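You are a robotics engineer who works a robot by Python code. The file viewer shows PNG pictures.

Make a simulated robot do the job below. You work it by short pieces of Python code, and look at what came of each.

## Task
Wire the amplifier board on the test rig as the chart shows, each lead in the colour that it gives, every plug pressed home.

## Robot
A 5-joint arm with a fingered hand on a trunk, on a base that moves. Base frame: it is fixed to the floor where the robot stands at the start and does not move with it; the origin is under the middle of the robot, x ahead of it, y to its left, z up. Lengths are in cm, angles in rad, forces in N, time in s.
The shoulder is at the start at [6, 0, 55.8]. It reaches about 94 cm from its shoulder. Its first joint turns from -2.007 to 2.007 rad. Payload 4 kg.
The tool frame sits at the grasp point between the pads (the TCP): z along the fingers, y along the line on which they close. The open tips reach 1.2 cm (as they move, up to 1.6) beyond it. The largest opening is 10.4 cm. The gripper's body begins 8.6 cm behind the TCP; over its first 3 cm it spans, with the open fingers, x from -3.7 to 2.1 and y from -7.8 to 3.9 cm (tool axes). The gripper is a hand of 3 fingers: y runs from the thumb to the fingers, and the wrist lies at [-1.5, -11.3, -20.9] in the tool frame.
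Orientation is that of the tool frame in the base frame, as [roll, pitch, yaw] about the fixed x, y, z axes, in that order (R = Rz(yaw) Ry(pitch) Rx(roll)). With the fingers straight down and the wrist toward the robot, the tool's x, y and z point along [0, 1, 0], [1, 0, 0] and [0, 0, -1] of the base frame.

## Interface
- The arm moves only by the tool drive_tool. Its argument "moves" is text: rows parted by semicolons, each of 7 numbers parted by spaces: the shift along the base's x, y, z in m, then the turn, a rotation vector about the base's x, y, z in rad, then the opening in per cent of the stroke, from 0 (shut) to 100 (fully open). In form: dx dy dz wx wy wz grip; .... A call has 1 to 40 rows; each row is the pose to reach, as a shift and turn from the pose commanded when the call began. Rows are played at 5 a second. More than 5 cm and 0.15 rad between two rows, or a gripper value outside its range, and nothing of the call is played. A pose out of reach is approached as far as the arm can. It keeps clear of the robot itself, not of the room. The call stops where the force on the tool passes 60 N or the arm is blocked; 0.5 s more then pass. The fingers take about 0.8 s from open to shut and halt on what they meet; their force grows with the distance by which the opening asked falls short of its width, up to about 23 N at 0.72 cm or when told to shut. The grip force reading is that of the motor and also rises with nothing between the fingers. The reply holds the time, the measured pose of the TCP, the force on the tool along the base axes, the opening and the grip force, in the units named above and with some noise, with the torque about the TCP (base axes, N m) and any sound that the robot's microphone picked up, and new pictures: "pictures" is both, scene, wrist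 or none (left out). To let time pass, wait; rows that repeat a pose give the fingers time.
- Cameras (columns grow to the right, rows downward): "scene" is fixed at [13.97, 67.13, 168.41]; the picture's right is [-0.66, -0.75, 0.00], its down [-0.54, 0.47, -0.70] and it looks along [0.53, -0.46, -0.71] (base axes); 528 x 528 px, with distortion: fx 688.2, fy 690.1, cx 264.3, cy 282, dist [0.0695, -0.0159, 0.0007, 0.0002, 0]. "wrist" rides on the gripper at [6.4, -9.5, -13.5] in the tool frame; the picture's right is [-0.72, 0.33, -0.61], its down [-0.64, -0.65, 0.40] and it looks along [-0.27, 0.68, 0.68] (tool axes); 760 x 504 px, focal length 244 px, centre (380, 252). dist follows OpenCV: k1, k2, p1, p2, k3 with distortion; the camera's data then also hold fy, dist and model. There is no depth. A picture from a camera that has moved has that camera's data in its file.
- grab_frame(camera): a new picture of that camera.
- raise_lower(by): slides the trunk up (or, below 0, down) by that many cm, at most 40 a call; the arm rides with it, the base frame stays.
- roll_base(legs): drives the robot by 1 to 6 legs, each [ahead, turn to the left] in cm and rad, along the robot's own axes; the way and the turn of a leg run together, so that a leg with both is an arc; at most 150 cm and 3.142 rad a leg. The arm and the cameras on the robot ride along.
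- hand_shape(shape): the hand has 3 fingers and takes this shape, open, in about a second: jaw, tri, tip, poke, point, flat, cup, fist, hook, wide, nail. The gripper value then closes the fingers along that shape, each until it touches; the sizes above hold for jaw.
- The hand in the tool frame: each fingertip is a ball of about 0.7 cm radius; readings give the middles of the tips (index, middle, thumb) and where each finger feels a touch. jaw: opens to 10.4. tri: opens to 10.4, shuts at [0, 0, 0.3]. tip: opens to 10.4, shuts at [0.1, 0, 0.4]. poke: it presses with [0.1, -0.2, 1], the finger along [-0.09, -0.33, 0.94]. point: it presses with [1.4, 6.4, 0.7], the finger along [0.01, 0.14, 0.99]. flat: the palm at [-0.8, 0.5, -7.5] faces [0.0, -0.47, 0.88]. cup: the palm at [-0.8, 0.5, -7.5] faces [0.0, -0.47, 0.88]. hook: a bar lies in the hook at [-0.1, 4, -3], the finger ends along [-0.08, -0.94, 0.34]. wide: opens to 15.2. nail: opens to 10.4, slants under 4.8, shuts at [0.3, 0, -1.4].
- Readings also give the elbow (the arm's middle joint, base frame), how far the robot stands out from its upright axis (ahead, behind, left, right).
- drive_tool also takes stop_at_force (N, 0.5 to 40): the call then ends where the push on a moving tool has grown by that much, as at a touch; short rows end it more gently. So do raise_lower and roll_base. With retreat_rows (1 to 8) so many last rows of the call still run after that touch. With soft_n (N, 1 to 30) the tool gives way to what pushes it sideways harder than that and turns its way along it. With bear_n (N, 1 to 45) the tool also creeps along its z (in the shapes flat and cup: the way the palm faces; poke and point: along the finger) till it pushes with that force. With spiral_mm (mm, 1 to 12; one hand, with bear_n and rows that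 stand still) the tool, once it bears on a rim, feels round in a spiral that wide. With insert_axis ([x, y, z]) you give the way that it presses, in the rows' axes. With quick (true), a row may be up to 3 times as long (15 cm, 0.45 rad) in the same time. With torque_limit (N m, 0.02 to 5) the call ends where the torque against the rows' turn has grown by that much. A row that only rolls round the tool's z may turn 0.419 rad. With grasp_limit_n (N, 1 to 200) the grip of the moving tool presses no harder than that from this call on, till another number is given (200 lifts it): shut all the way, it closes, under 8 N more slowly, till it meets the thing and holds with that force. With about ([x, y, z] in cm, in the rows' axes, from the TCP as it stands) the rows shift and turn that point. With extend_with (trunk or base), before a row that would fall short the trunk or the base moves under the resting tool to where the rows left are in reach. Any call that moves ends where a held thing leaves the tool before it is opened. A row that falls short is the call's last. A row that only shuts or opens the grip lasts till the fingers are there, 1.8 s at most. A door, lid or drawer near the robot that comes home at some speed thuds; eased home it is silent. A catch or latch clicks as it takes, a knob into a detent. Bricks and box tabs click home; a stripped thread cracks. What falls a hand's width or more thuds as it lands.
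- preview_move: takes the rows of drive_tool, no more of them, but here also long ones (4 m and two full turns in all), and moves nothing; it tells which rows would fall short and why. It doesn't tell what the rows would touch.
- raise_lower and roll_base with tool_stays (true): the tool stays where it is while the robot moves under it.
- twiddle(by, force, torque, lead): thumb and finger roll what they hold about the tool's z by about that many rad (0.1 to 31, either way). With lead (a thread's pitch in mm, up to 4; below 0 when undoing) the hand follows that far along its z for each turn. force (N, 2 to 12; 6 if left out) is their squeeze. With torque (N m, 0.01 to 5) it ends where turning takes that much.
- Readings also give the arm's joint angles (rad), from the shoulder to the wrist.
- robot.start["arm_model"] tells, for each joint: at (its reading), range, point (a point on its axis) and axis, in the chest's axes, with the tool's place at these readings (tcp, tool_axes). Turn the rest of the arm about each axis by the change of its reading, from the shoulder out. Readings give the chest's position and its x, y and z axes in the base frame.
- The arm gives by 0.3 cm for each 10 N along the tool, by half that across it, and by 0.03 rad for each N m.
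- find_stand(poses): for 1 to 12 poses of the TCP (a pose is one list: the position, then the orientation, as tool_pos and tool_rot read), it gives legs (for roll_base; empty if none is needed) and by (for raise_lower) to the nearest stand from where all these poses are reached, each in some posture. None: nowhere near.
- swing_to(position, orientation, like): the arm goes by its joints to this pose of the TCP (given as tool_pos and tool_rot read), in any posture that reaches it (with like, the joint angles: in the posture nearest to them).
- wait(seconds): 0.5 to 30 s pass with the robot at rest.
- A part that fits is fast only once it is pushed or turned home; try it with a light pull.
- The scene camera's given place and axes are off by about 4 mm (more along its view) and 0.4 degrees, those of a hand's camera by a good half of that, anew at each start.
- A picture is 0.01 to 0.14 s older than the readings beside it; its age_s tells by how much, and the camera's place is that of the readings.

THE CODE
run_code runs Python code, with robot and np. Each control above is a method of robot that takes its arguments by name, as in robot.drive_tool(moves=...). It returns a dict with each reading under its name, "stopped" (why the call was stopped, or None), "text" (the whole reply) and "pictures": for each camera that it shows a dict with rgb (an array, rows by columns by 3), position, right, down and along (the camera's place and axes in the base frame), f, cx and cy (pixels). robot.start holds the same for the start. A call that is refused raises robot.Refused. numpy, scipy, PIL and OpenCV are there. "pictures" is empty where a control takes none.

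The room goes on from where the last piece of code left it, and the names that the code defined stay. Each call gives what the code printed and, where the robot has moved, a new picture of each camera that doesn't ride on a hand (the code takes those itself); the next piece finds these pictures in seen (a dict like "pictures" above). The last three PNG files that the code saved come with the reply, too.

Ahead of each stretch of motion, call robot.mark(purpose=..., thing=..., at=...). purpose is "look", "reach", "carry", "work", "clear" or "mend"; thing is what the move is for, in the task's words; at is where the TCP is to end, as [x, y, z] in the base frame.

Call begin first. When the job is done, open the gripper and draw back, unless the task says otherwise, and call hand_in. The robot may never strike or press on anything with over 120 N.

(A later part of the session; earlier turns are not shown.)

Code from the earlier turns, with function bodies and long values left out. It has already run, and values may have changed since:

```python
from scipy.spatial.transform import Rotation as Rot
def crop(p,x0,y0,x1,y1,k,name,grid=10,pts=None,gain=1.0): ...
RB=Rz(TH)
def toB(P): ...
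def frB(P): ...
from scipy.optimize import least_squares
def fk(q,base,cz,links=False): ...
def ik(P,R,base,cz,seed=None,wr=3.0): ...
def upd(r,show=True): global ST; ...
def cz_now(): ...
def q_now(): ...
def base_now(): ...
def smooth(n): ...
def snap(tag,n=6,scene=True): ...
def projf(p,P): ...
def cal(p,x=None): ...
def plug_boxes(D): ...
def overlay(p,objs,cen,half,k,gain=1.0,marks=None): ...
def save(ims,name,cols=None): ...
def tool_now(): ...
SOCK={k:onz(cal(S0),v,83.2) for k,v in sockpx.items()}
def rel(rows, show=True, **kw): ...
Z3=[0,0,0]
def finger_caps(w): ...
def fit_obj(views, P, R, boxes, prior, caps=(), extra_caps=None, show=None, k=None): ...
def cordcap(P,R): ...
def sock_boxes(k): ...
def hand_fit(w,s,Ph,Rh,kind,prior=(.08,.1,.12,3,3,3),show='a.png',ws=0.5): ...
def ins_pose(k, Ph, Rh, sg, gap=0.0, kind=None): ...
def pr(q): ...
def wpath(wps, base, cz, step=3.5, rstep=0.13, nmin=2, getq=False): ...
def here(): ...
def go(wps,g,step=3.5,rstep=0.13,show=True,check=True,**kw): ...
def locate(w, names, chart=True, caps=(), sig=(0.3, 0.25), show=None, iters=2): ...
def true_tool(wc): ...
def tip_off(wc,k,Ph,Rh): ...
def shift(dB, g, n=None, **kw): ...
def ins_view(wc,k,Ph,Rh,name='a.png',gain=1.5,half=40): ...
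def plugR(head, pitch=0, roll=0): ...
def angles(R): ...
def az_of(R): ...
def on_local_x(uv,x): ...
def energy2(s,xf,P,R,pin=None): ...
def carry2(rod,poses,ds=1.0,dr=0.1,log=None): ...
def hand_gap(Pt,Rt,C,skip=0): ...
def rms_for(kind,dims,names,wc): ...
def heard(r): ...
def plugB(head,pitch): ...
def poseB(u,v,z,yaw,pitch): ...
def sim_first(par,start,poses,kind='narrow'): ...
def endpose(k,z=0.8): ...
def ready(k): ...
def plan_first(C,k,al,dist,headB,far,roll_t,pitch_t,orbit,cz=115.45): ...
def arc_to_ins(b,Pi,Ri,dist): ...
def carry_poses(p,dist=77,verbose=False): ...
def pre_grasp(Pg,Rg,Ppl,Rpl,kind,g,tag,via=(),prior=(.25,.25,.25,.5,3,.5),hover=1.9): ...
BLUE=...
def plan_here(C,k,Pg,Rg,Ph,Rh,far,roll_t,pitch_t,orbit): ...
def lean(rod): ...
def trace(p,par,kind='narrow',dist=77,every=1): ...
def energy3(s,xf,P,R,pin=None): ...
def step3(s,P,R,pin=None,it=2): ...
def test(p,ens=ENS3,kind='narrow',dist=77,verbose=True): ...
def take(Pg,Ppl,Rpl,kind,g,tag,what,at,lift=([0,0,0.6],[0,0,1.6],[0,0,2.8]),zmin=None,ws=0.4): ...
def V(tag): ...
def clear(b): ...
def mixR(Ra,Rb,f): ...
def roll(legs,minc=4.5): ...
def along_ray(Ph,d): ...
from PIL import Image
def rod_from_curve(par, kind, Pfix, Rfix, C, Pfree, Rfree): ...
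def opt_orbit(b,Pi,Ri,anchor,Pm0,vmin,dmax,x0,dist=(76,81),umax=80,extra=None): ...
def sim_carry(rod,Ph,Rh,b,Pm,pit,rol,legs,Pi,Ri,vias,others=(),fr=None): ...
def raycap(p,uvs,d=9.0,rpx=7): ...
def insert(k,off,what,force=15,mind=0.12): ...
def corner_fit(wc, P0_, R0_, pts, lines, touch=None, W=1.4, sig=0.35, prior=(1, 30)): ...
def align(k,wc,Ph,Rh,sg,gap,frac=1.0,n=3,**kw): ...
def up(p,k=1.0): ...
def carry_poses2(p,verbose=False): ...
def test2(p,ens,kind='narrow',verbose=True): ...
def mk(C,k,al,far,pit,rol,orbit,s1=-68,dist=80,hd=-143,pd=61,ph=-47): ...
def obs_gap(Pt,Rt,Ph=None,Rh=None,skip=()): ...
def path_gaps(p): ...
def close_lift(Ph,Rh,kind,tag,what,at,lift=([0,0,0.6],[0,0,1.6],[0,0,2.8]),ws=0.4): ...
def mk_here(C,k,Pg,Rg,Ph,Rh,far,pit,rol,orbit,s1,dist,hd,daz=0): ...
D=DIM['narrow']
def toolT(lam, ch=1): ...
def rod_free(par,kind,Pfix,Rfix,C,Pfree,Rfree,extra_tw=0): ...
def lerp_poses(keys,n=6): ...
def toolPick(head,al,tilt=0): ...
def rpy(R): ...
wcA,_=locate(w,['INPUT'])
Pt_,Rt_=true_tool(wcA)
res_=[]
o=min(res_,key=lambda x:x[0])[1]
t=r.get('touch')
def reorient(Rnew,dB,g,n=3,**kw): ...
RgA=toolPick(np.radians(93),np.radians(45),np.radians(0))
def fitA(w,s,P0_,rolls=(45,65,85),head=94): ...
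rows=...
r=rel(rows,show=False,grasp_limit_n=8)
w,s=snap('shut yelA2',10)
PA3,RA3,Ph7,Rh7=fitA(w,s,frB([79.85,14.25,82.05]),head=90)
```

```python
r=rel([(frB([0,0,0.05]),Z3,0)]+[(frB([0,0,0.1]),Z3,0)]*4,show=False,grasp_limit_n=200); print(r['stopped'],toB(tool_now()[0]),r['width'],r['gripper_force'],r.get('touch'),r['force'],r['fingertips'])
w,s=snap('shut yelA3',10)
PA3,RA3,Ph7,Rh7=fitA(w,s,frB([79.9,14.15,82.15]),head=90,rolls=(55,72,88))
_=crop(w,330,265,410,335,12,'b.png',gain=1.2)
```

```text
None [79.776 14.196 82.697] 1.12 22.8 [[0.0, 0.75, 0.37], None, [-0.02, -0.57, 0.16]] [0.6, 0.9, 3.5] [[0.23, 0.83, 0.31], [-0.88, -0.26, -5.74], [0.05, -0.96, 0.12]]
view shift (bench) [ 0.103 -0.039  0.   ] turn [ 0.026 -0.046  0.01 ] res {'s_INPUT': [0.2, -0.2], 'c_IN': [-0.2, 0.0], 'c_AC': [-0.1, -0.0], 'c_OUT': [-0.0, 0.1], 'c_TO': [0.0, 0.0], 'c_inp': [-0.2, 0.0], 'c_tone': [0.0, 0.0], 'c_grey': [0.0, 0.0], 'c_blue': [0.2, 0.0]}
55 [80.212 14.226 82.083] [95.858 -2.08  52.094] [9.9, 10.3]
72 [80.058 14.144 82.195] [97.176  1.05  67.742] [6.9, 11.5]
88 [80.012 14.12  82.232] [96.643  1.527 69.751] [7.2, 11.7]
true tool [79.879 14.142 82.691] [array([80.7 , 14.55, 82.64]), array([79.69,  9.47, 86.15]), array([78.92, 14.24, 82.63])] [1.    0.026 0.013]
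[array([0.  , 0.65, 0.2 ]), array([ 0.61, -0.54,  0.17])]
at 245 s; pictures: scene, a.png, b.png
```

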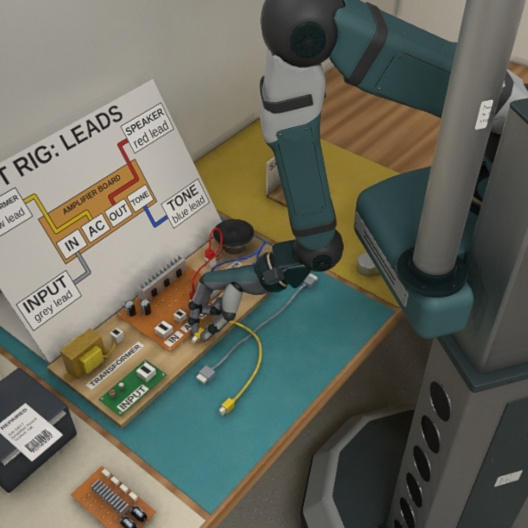

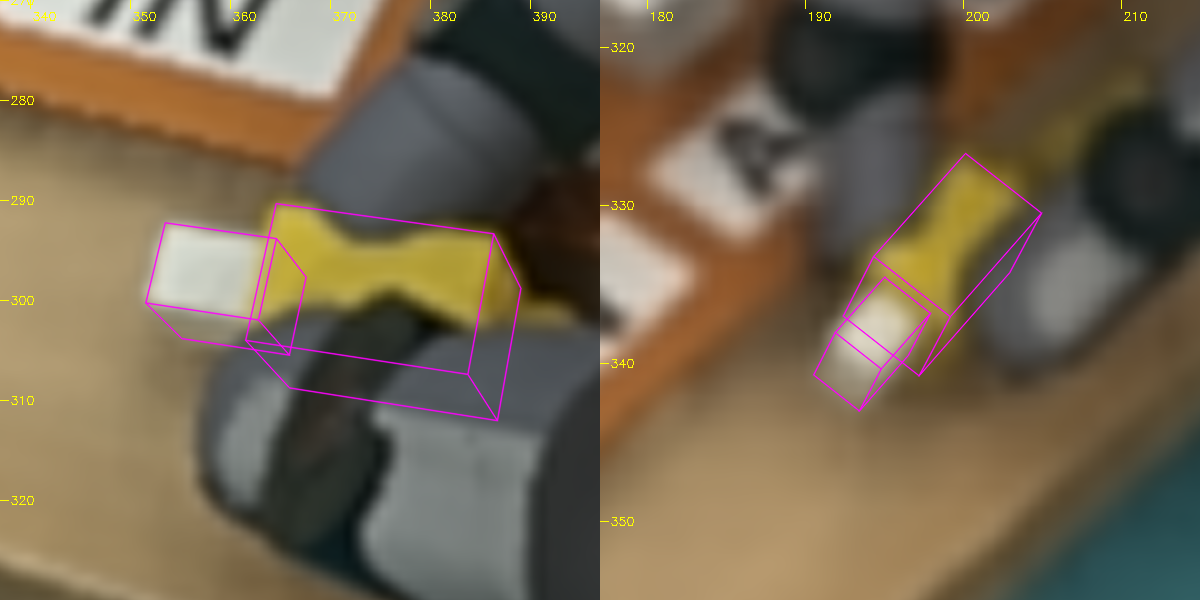

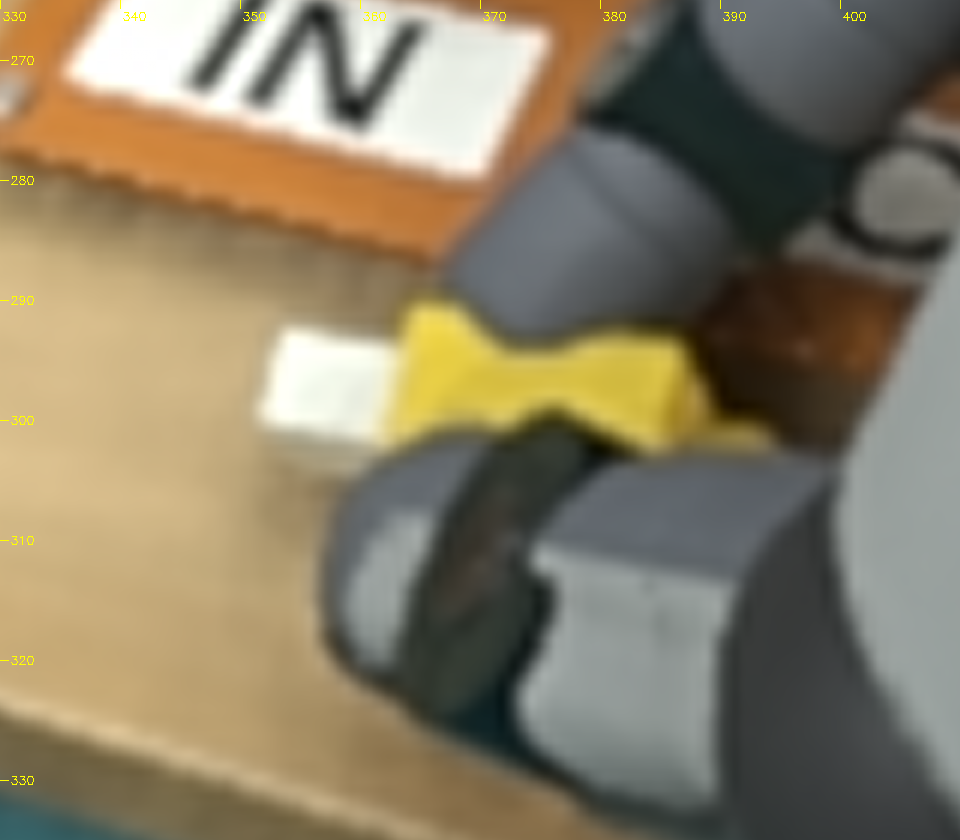

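```python
rows=[(Z3,Z3,0)]*2+[(frB([0,-0.06*k,-0.1*k]),Z3,0) for k in (1,2,3)]+[(frB([0,-0.2,-0.38]),Z3,0)]*2
r=rel(rows,show=False,grasp_limit_n=1.5); print(r['stopped'],toB(tool_now()[0]),r['width'],r['gripper_force'],r.get('touch'),r['force'],r['fingertips'])
w,s=snap('shut yelA4',10)
PA3,RA3,Ph7,Rh7=fitA(w,s,frB([79.9,14.15,82.0]),head=92,rolls=(60,75,88))
_=crop(w,330,265,410,335,12,'b.png',gain=1.2)
```

```text
None [79.732 13.92  82.213] 1.03 2.3 [[-0.12, 0.79, 0.72], None, [-0.14, -1.16, 0.81]] [0.3, -1.0, 4.0] [[0.07, 0.99, 0.46], [-0.73, -0.4, -5.2], [0.17, -1.22, 0.28]]
view shift (bench) [0.017 0.067 0.12 ] turn [ 0.04  -0.028  0.098] res {'s_INPUT': [0.1, -0.2], 'c_IN': [-0.1, -0.0], 'c_AC': [-0.1, 0.0], 'c_OUT': [-0.0, 0.0], 'c_TO': [0.0, -0.0], 'c_inp': [-0.1, 0.1], 'c_tone': [-0.0, 0.0], 'c_grey': [0.1, 0.0], 'c_blue': [0.2, 0.0]}
60 [79.811 14.094 81.862] [91.171 -0.611 83.523] [5.5, 6.9]
75 [79.81  14.094 81.863] [91.23 -0.45 83.97] [5.5, 7.0]
88 [79.794 14.091 81.87 ] [90.988 -0.451 84.79 ] [5.5, 6.8]
true tool [79.745 13.97  82.324] [array([80.73, 14.37, 82.06]), array([79.41,  9.79, 85.5 ]), array([78.52, 14.26, 82.23])] [1.    0.025 0.012]
[array([-0.2 ,  0.73,  0.31]), array([-0.13, -1.22,  0.34])]
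at 247 s; pictures: scene, a.png, b.png
```

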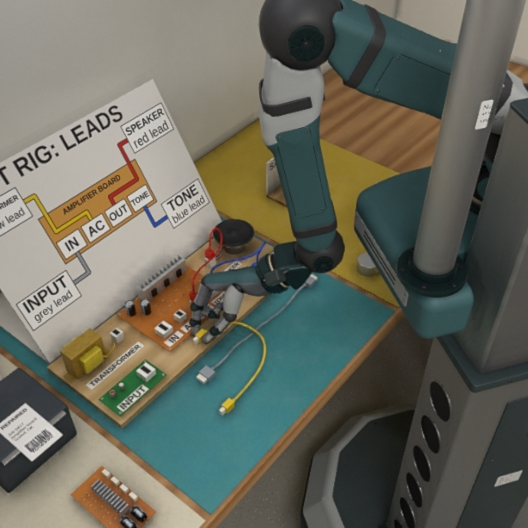

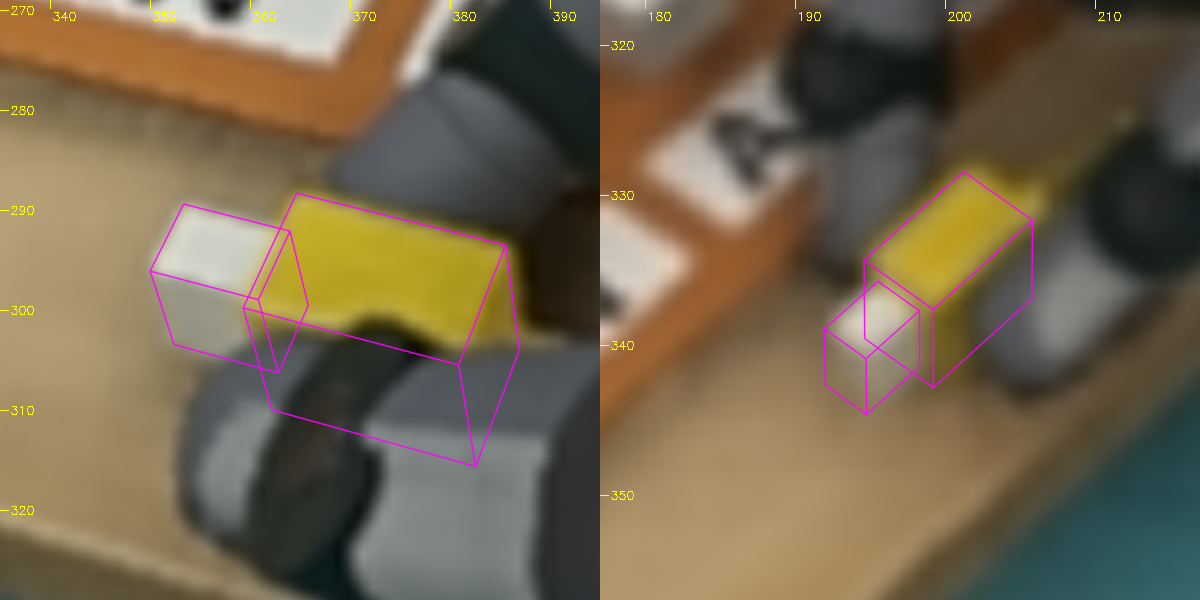

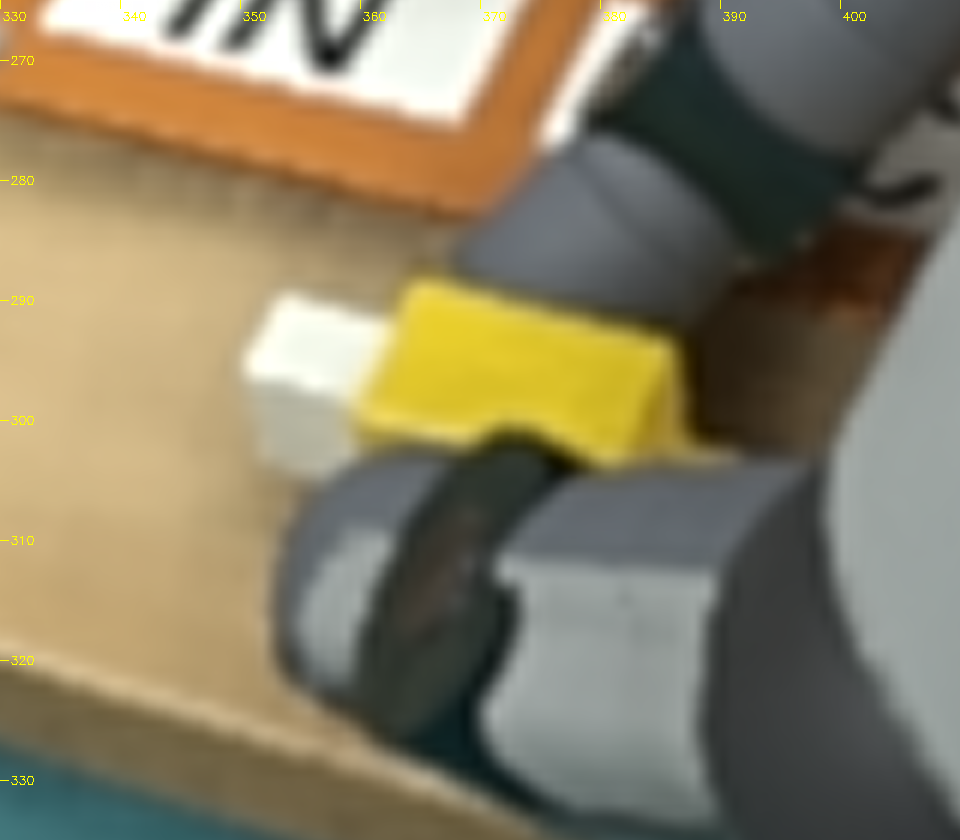

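```python
r=rel([(frB([0,0,0.06]),Z3,0)]+[(frB([0,0,0.12]),Z3,0)]*2,show=False,grasp_limit_n=200); print(r['stopped'],toB(tool_now()[0]),r['width'],r['gripper_force'],r.get('touch'),r['force'],r['fingertips'])
robot.mark(purpose='carry',thing='yellow plug to AC',at=[float(x) for x in SOCK['AC']+[0,0,3]])
shift([[0,0,0.6],[0,0,1.6],[0,0.2,2.8]],0,show=False); print(ST['stopped'],ST['width'],ST['gripper_force'],ST.get('touch'),ST['fingertips'])
w,s=snap('lift yelA',10)
wc_,_=locate(w,['INPUT']); Pt_,Rt_=true_tool(wc_)
PA3,RA3,Ph7,Rh7=fitA(w,s,Pt_+Rt_@Ph7,head=91,rolls=(78,88))
print(Ph7,Rh7.round(3))
for sg in (1,-1):
    Pi,Ri=ins_pose('AC',Ph7,Rh7,sg); print(sg,toB(Pi),az_of(Ri),toB(Ri[:,1]),toB(Ri[:,2]))
Pi,Ri=ins_pose('AC',Ph7,Rh7,1); print(ik(Pi,Ri,base_now(),cz_now()))
```

```text
None [79.732 13.948 82.229] 1.02 10.0 [[0.1, 0.5, 0.32], None, [0.1, -0.56, 0.3]] [0.6, 0.9, 1.8] [[0.13, 0.92, 0.33], [-0.81, -0.32, -5.78], [0.11, -1.14, 0.16]]
None 1.07 10.0 [[0.06, 0.59, 0.33], None, [0.12, -0.62, 0.21]] [[0.13, 0.92, 0.33], [-0.79, -0.15, -5.94], [0.01, -1.06, 0.21]]
view shift (bench) [-0.027 -0.039 -0.076] turn [0.034 0.008 0.056] res {'s_INPUT': [0.2, -0.2], 'c_amp': [-0.0, 0.0], 'c_IN': [-0.2, -0.0], 'c_AC': [-0.1, 0.0], 'c_OUT': [0.0, 0.0], 'c_TO': [0.0, 0.0], 'c_inp': [-0.2, 0.0], 'c_tone': [0.0, 0.0], 'c_grey': [-0.0, -0.0], 'c_blue': [0.2, 0.1]}
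view shift (bench) [-0.027 -0.039 -0.076] turn [0.034 0.008 0.056] res {'s_INPUT': [0.2, -0.2], 'c_amp': [-0.0, 0.0], 'c_IN': [-0.2, -0.0], 'c_AC': [-0.1, 0.0], 'c_OUT': [0.0, 0.0], 'c_TO': [0.0, 0.0], 'c_inp': [-0.2, 0.0], 'c_tone': [0.0, 0.0], 'c_grey': [-0.0, -0.0], 'c_blue': [0.2, 0.1]}
78 [79.855 14.312 84.575] [92.957 -3.154 71.801] [21.5, 16.6]
88 [79.847 14.315 84.56 ] [92.673 -3.136 73.469] [21.5, 16.5]
true tool [79.774 14.275 84.99 ] [array([80.69, 14.62, 84.86]), array([79.71,  9.53, 88.66]), array([78.71, 14.4 , 84.84])] [1.    0.028 0.011]
[array([0.07, 0.57, 0.24]), array([ 0.53, -0.56,  0.23])]
[-0.276  0.069  0.334] [[ 0.634  0.194  0.749]
 [-0.273  0.962 -0.018]
 [-0.724 -0.193  0.663]]
1 [84.635 13.424 84.654] (np.float64(29.80085627082597), np.float64(31.210269755507515)) [0.273 0.962 0.018] [ 0.724 -0.193 -0.663]
-1 [85.506 13.321 84.654] (np.float64(-150.19914372917404), np.float64(31.210269755507515)) [-0.273 -0.962  0.018] [-0.724  0.193 -0.663]
(array([-1.391,  0.833,  2.336, -1.033, -0.902]), np.float64(0.000366381304960695), array([ 4.55 ,  6.695, 11.306]))
at 250 s; pictures: scene, a.png
```

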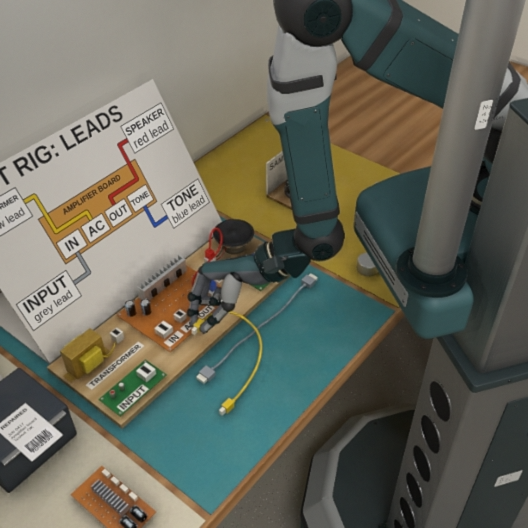

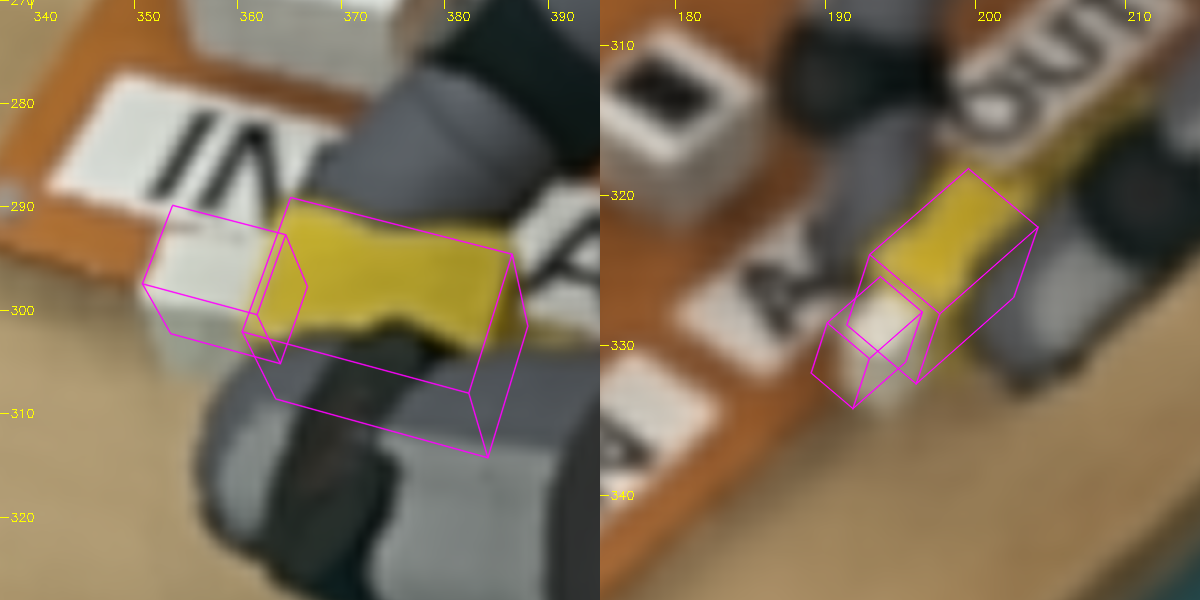

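```python
a=crop(w,345,280,395,318,19,None,grid=5,gain=1.2); b_=crop(s,186,314,210,340,27.7,None,grid=5,gain=1.2)
h_=min(a.shape[0],b_.shape[0]); Image.fromarray(np.hstack([a[:h_],b_[:h_]])).save('a.png')
```

```text
at 250 s; pictures: a.png
```

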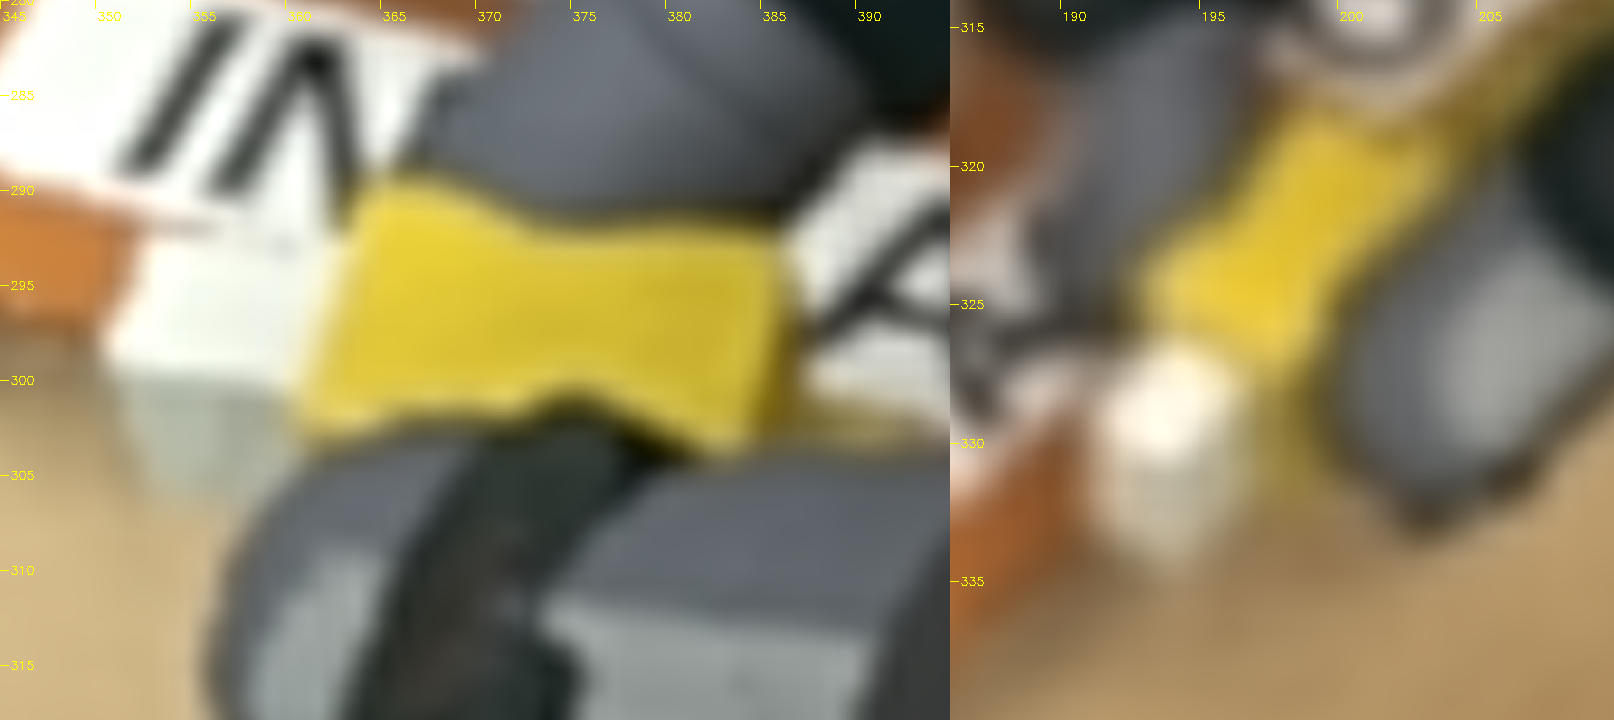

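```python
def corner_fit2(wc,P0_,R0_,pts,lines,touch=None,ax=0,sig=0.35,prior=(1,30),sc=None,spts=()):
    Pt,Rt=true_tool(wc)
    def pose(x): return P0_+x[:3],Rot.from_rotvec(x[3:6]).as_matrix()@R0_
    def f(x):
        P,R=pose(x); r=[]
        for l,uv in pts: r+=list((projf(wc,P+R@np.array(l))[0]-uv)/sig)
        for a,b_,uv in lines:
            A_,B_=projf(wc,np.array([P+R@np.array(a),P+R@np.array(b_)])); n=np.array([B_[1]-A_[1],A_[0]-B_[0]]); r.append((np.array(uv)-A_)@n/np.linalg.norm(n)/sig)
        for l,uv in spts: r+=list((projf(sc,P+R@np.array(l))[0]+x[6:8]-uv)/0.4)
        if touch is not None:
            l=[R.T@(Pt+Rt@np.array(t)-P) for t in touch]; r+=[(l[0][ax]+l[1][ax])/2/0.08]
        return np.r_[r,x[:3]/prior[0],np.degrees(x[3:6])/prior[1],x[6:8]/0.5]
    s_=least_squares(f,np.zeros(8)); P,R=pose(s_.x); cov=np.linalg.inv(s_.jac.T@s_.jac)
    print('res',s_.fun[:-8].round(1),'sd',np.sqrt(np.diag(cov))[:3].round(2),np.degrees(np.sqrt(np.diag(cov))[3:6]).round(1),'pose',toB(P),angles(R))
    if touch is not None: print('touch in plug axes',[(R.T@(Pt+Rt@np.array(t)-P)).round(2).tolist() for t in touch])
    return Rt.T@(P-Pt),Rt.T@R
pts=[((.7,.5,.8),(363.8,288.9)),((.7,-.5,.8),(360.3,302)),((.7,.5,-.8),(385.8,292.2)),((.5,.3,1.65),(352.5,291.6)),((.5,-.3,1.65),(350.2,298.7)),((-.5,-.3,1.65),(353,306))]
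lines=[((.7,.5,-.8),(.7,-.5,-.8),(384,302))]
spts=[((.5,-.3,1.65),(193.9,330.8)),((-.5,-.3,1.65),(193.9,335)),((.5,.3,1.65),(191,328.6)),((.7,-.5,.8),(197.5,327.8)),((.7,.5,.8),(192.5,324.3)),((.7,.5,-.8),(198.5,317))]
Ph7,Rh7=corner_fit2(wc_,PA3,RA3,pts,lines,[[0.08,0.55,0.33],[0.11,-0.59,0.25]],ax=1,sc=cal(s),spts=spts)
ob=[(Pt_+Rt_@Ph7,Rt_@Rh7,plug_boxes(D),(255,0,255))]; save([overlay(wc_,ob,ob[0][0],28,12),overlay(cal(s),ob,ob[0][0],14,24)],'a.png')
Pi,Ri=ins_pose('AC',Ph7,Rh7,1); print(toB(Pi),az_of(Ri),toB(Ri[:,1]),toB(Ri[:,2]),ik(Pi,Ri,base_now(),cz_now()))
```

```text
res [ 0.6  1.1  0.3 -0.9  0.3 -0.5 -0.   0.3 -0.1  0.8 -0.2 -0.8  0.8 -0.2  0.3 -0.7 -1.1 -0.8  1.3  1.2 -1.5  0.7 -0.3  0.1  1.5  0.5] sd [0.04 0.04 0.07] [0.9 1.4 0.9] pose [79.77  14.282 84.67 ] [98.292  0.866 81.837]
touch in plug axes [[0.07, 0.6, 0.21], [0.29, -0.52, 0.31]]
[84.755 13.421 84.654] (np.float64(42.23478421149366), np.float64(29.665527827888564)) [0.132 0.984 0.117] [ 0.706 -0.01  -0.708] (array([-1.389,  0.86 ,  2.34 , -1.111, -0.895]), np.float64(8.788658848848771e-05), array([0.998, 1.461, 2.717]))
at 250 s; pictures: a.png
```

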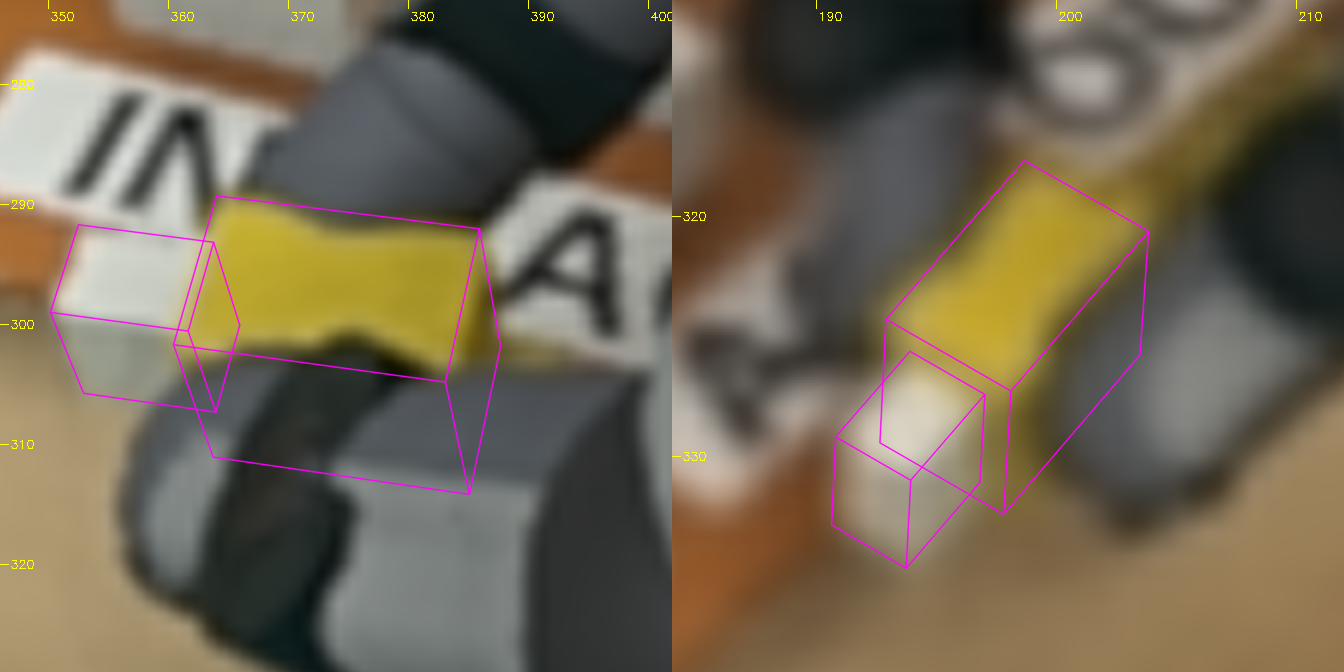

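```python
REDL=np.array([[85.09,9.56,83],[85.09,9.56,84.6],[85.2,9.3,86.3],[85.8,8,87.8],[87,5.5,88.3],[88.3,2,88]])
Pi,Ri=ins_pose('AC',Ph7,Rh7,1,1.4); qi=ik(Pi,Ri,base_now(),cz_now())[0]; a1,r1=pr(qi); h=here()
W=[(frB([81,15,87]),h[1]+(a1-h[1])*0.35,h[2]+(r1-h[2])*0.35),(frB([83.6,14.2,87.3]),h[1]+(a1-h[1])*0.85,h[2]+(r1-h[2])*0.85),(Pi,a1,r1)]
ps=wpath([h]+W,base_now(),cz_now())
print(len(ps),[hand_gap(*p_,REDL)[0] for p_ in ps],[hand_gap(*p_,BLUE)[0] for p_ in ps]); print([round(toB(p_[0]+p_[1]@(Ph7+Rh7[:,2]*1.65))[2],1) for p_ in ps])
print(hand_gap(Pi-[0,0,2.25],Ri,REDL),hand_gap(Pi-[0,0,2.25],Ri,BLUE))
```

```text
18 [np.float64(1.8), np.float64(2.1), np.float64(2.7), np.float64(3.4), np.float64(4.2), np.float64(5.0), np.float64(5.4), np.float64(5.6), np.float64(5.4), np.float64(4.9), np.float64(4.4), np.float64(3.9), np.float64(3.5), np.float64(3.1), np.float64(2.6), np.float64(2.1), np.float64(1.7), np.float64(1.3)] [np.float64(0.0), np.float64(0.1), np.float64(0.4), np.float64(0.7), np.float64(1.2), np.float64(1.7), np.float64(2.1), np.float64(2.4), np.float64(2.7), np.float64(3.0), np.float64(3.2), np.float64(3.3), np.float64(3.4), np.float64(3.4), np.float64(3.2), np.float64(2.8), np.float64(2.4), np.float64(2.1)]
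[np.float64(84.9), np.float64(85.1), np.float64(85.3), np.float64(85.6), np.float64(85.8), np.float64(85.9), np.float64(85.9), np.float64(85.9), np.float64(85.8), np.float64(85.8), np.float64(85.7), np.float64(85.7), np.float64(85.7), np.float64(85.6), np.float64(85.5), np.float64(85.1), np.float64(84.7), np.float64(84.4)]
(np.float64(1.2), 2) (np.float64(1.8), 8)
at 250 s; pictures: none, as the robot has not moved
```

```python
robot.mark(purpose='carry',thing='yellow plug to AC',at=[float(x) for x in Pi])
go(W,0,show=False); print(ST['width'],ST['gripper_force'],ST.get('touch'),ST['force'],ST['fingertips'])
w,s=snap('hover AC',10)
Image.fromarray(up(w,2)).save('b.png')
wc_,_=locate(w,['IN','INPUT','TRANS']); Pt_,Rt_=true_tool(wc_)
ob=[(Pt_+Rt_@Ph7,Rt_@Rh7,plug_boxes(D),(255,0,255)),(SOCK['AC'],RB,[b_[:2] for b_ in sock_boxes('AC')],(0,255,0))]; cen=(ob[0][0]+SOCK['AC'])/2
save([overlay(wc_,ob,cen,42,9,gain=1.4),overlay(cal(s),ob,cen,21,18)],'a.png')
```

```text
rows 18 stopped None off target (bench) [ 0.187 -0.302 -0.024] [-0.443  0.113 -0.065]
0.78 9.9 [[0.07, 0.56, 0.38], None, [0.12, -0.55, 0.33]] [-0.4, 0.2, 0.0] [[0.08, 0.87, 0.36], [-0.75, -0.35, -5.92], [0.11, -1.05, 0.23]]
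view shift (bench) [ 0.051 -0.042 -0.104] turn [ 0.02  -0.143  0.03 ] res {'s_IN': [-0.3, -0.1], 's_INPUT': [-0.1, 0.0], 's_TRANS': [0.7, 0.1], 'c_amp': [-0.1, -0.0], 'c_AC': [-0.0, -0.1], 'c_OUT': [0.1, 0.1]}
at 254 s; pictures: scene, b.png, a.png
```

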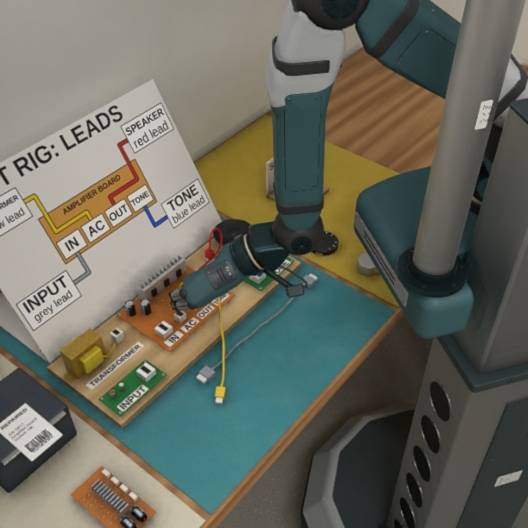

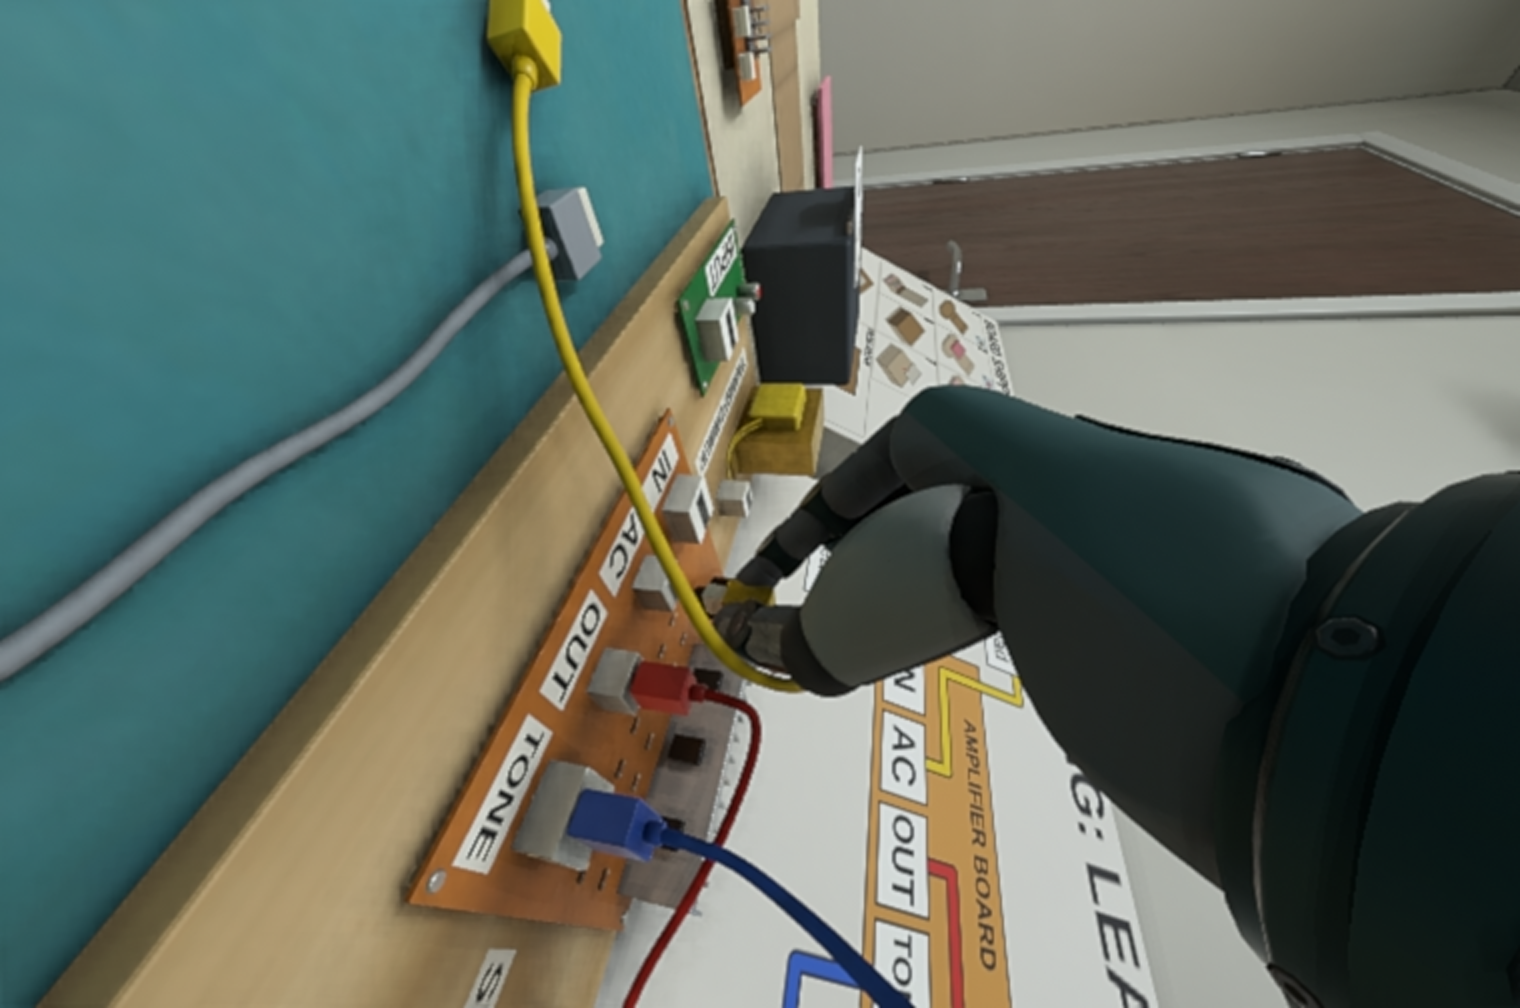

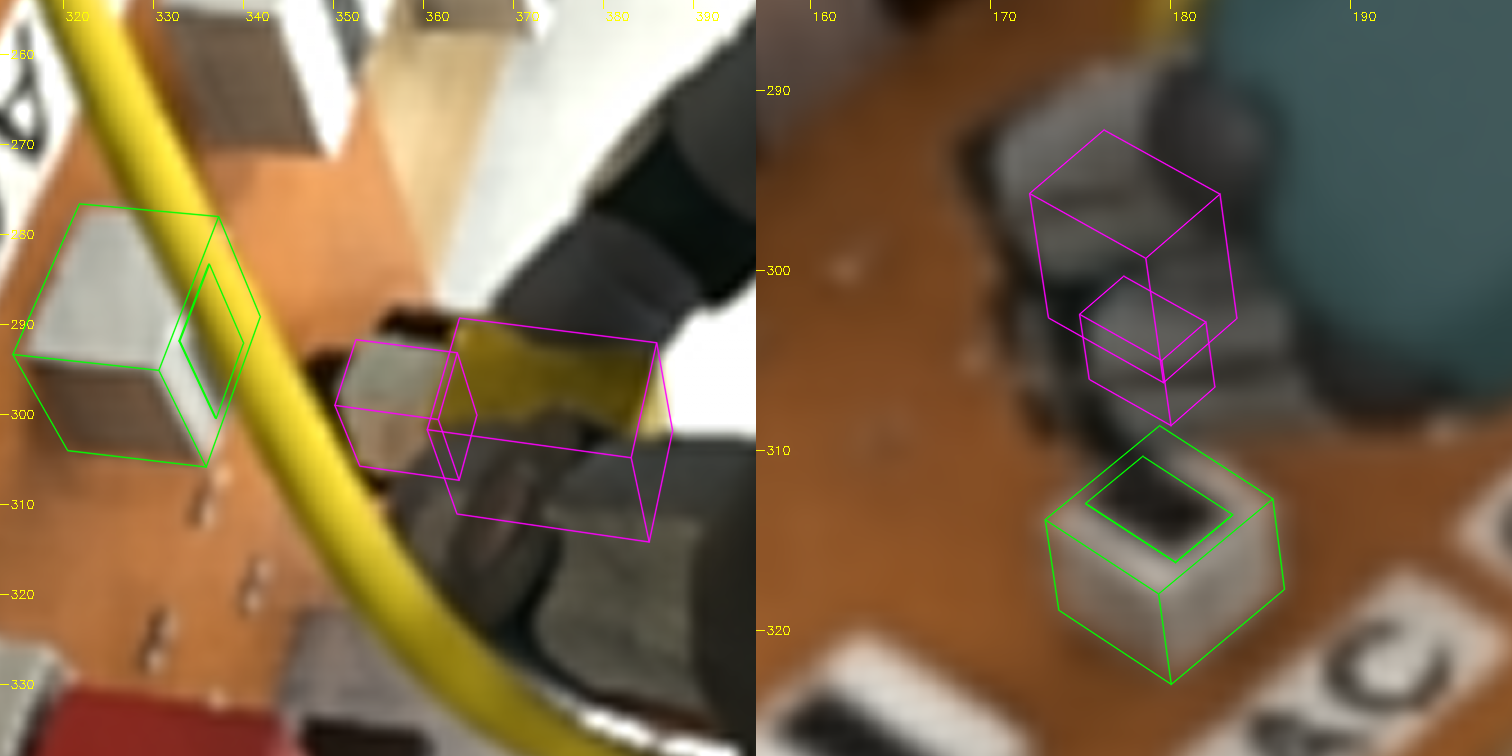

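```python
_=crop(w,343,282,395,315,28,'a.png',grid=5,gain=2.2)
print(tip_off(wc_,'AC',Ph7,Rh7))
a,b_=hand_fit(w,None,Ph7,Rh7,'narrow',prior=(.05,.05,.05,3,3,3),show='b.png'); print(tip_off(wc_,'AC',a,b_))
```

```text
(array([ 0.213, -0.301,  1.309]), array([0.861, 1.265, 2.644]))
moved in hand [ 0.048 -0.054  0.056 -0.291  3.024  0.312] sd [0.042 0.038 0.018 1.784 1.963 2.325] [29.1]
(array([ 0.079, -0.351,  1.257]), array([1.079, 4.297, 2.351]))
at 254 s; pictures: a.png, b.png
```

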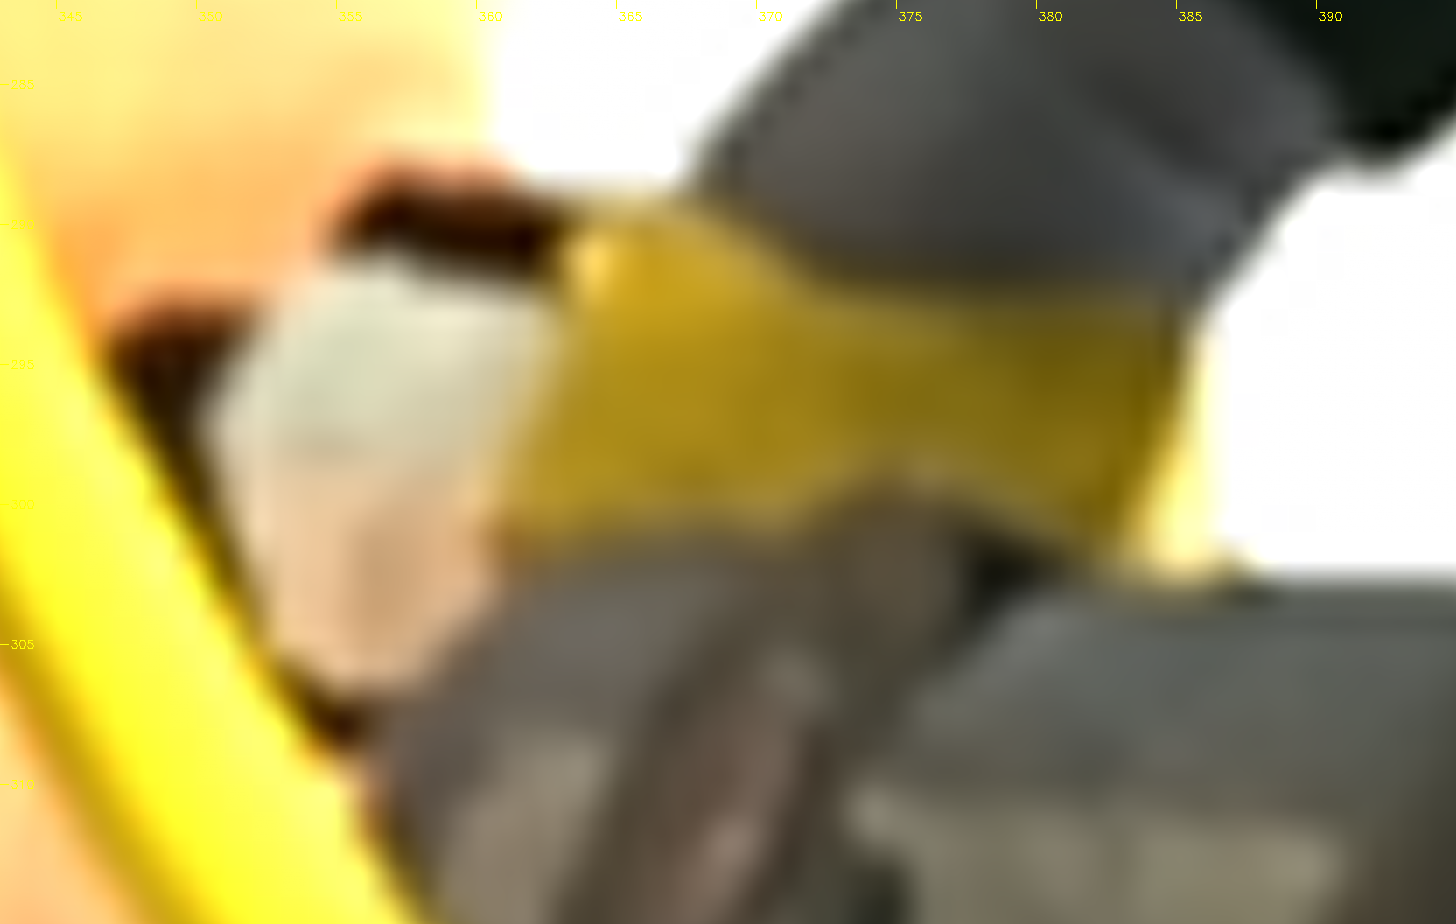

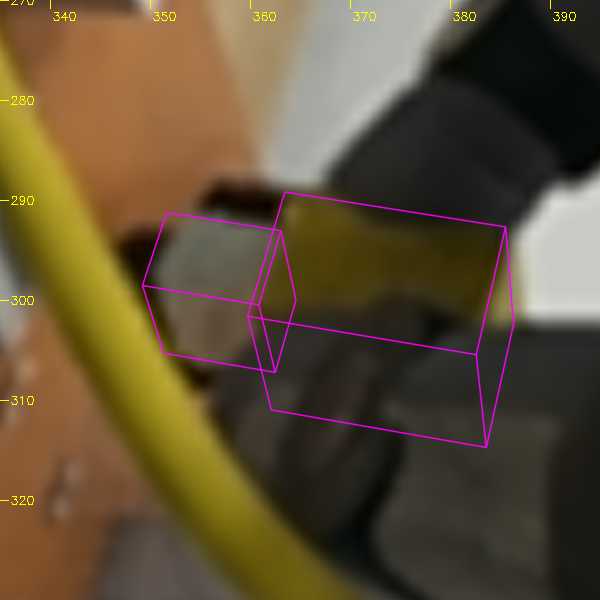

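```python
pts=[((.7,.5,.8),(363.9,288.7)),((.7,-.5,.8),(360.3,301.0)),((.7,.5,-.8),(385.7,292.5)),((.5,.3,1.65),(353.2,290.8)),((.5,-.3,1.65),(350.1,297.3)),((-.5,-.3,1.65),(353,305.5))]
lines=[((.7,.5,-.8),(.7,-.5,-.8),(383.1,301.3)),((.5,.3,.8),(.5,.3,1.65),(361,292.3)),((.5,-.3,.8),(.5,-.3,1.65),(358,299.0))]
Ph7b,Rh7b=corner_fit2(wc_,Pt_+Rt_@Ph7,Rt_@Rh7,pts,lines,[[0.07,0.56,0.36],[0.12,-0.56,0.3]],ax=1,prior=(0.1,6))
print(tip_off(wc_,'AC',Ph7b,Rh7b))
Pi,Ri=ins_pose('AC',Ph7b,Rh7b,1); print(az_of(Ri),ik(Pi,Ri,base_now(),cz_now()))
cc=raycap(cal(w),[(322,254),(333,275),(345,299),(356,319),(372,336)],rpx=5.5)
o=fit_obj([(wc_,1),(cal(s),0.6)],SOCK['AC'],RB,sock_boxes('AC'),[.1,.1,.03,.01,.01,.01],k=400,caps=cc,show='a.png'); print(toB(o[0]),toB(SOCK['AC']),o[3])
```

```text
res [ 1.3  0.4 -1.  -1.   0.4 -0.4 -0.6  0.2  0.2  1.4 -0.2 -0.9 -0.1  0.3 -0.5  0.4] sd [0.06 0.05 0.02] [0.9 0.8 1.4] pose [85.357 13.057 85.923] [94.569 86.057  5.027]
touch in plug axes [[0.11, 0.59, 0.23], [0.28, -0.52, 0.29]]
(array([ 0.277, -0.203,  1.286]), array([ 3.929,  0.33 , -0.457]))
(np.float64(44.36781958659045), np.float64(32.526163202604856)) (array([-1.393,  0.832,  2.335, -1.028, -0.943]), np.float64(4.0114177445324584e-05), array([0.499, 0.737, 1.239]))
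[85.128 13.378 83.007] [85.071 13.372 82.991] [0.018 0.011 0.01  0.01  0.01  0.01 ]
at 254 s; pictures: a.png
```

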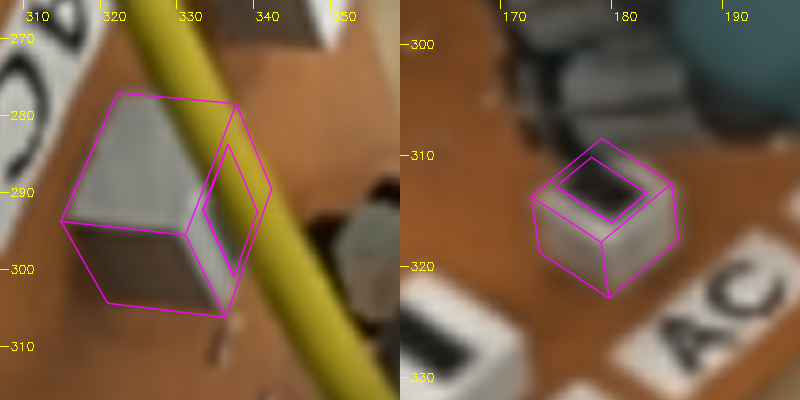

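```python
AC0=SOCK['AC'].copy(); SOCK['AC']=frB([85.115,13.376,82.99])
Ph7c,Rh7c=(Ph7+2*Ph7b)/3,mixR(Rh7,Rh7b,0.75)
r=align('AC',wc_,Ph7c,Rh7c,1,0.35,n=4); print(r['force'],r['width'],r['gripper_force'],r.get('touch'))
w,s=snap('near AC',12)
wc_,_=locate(w,['IN','INPUT','TRANS']); print(tip_off(wc_,'AC',Ph7c,Rh7c)); ins_view(wc_,'AC',Ph7c,Rh7c,gain=1.9,half=32)
```

```text
align by [-0.205  0.291 -0.942] [-2.313  0.269  1.43 ] left [0.683 1.008 1.728]
[0.4, -0.6, 0.6] 0.78 9.9 [[0.1, 0.53, 0.41], None, [0.05, -0.55, 0.36]]
view shift (bench) [ 0.096 -0.036 -0.077] turn [ 0.065 -0.057 -0.11 ] res {'s_IN': [-0.2, -0.1], 's_INPUT': [0.1, 0.1], 's_TRANS': [0.1, 0.0], 'c_amp': [-0.0, 0.0], 'c_AC': [0.0, -0.1], 'c_OUT': [0.0, 0.1]}
(array([-0.104, -0.084,  0.353]), array([0.504, 0.933, 1.785]))
at 255 s; pictures: scene, a.png
```

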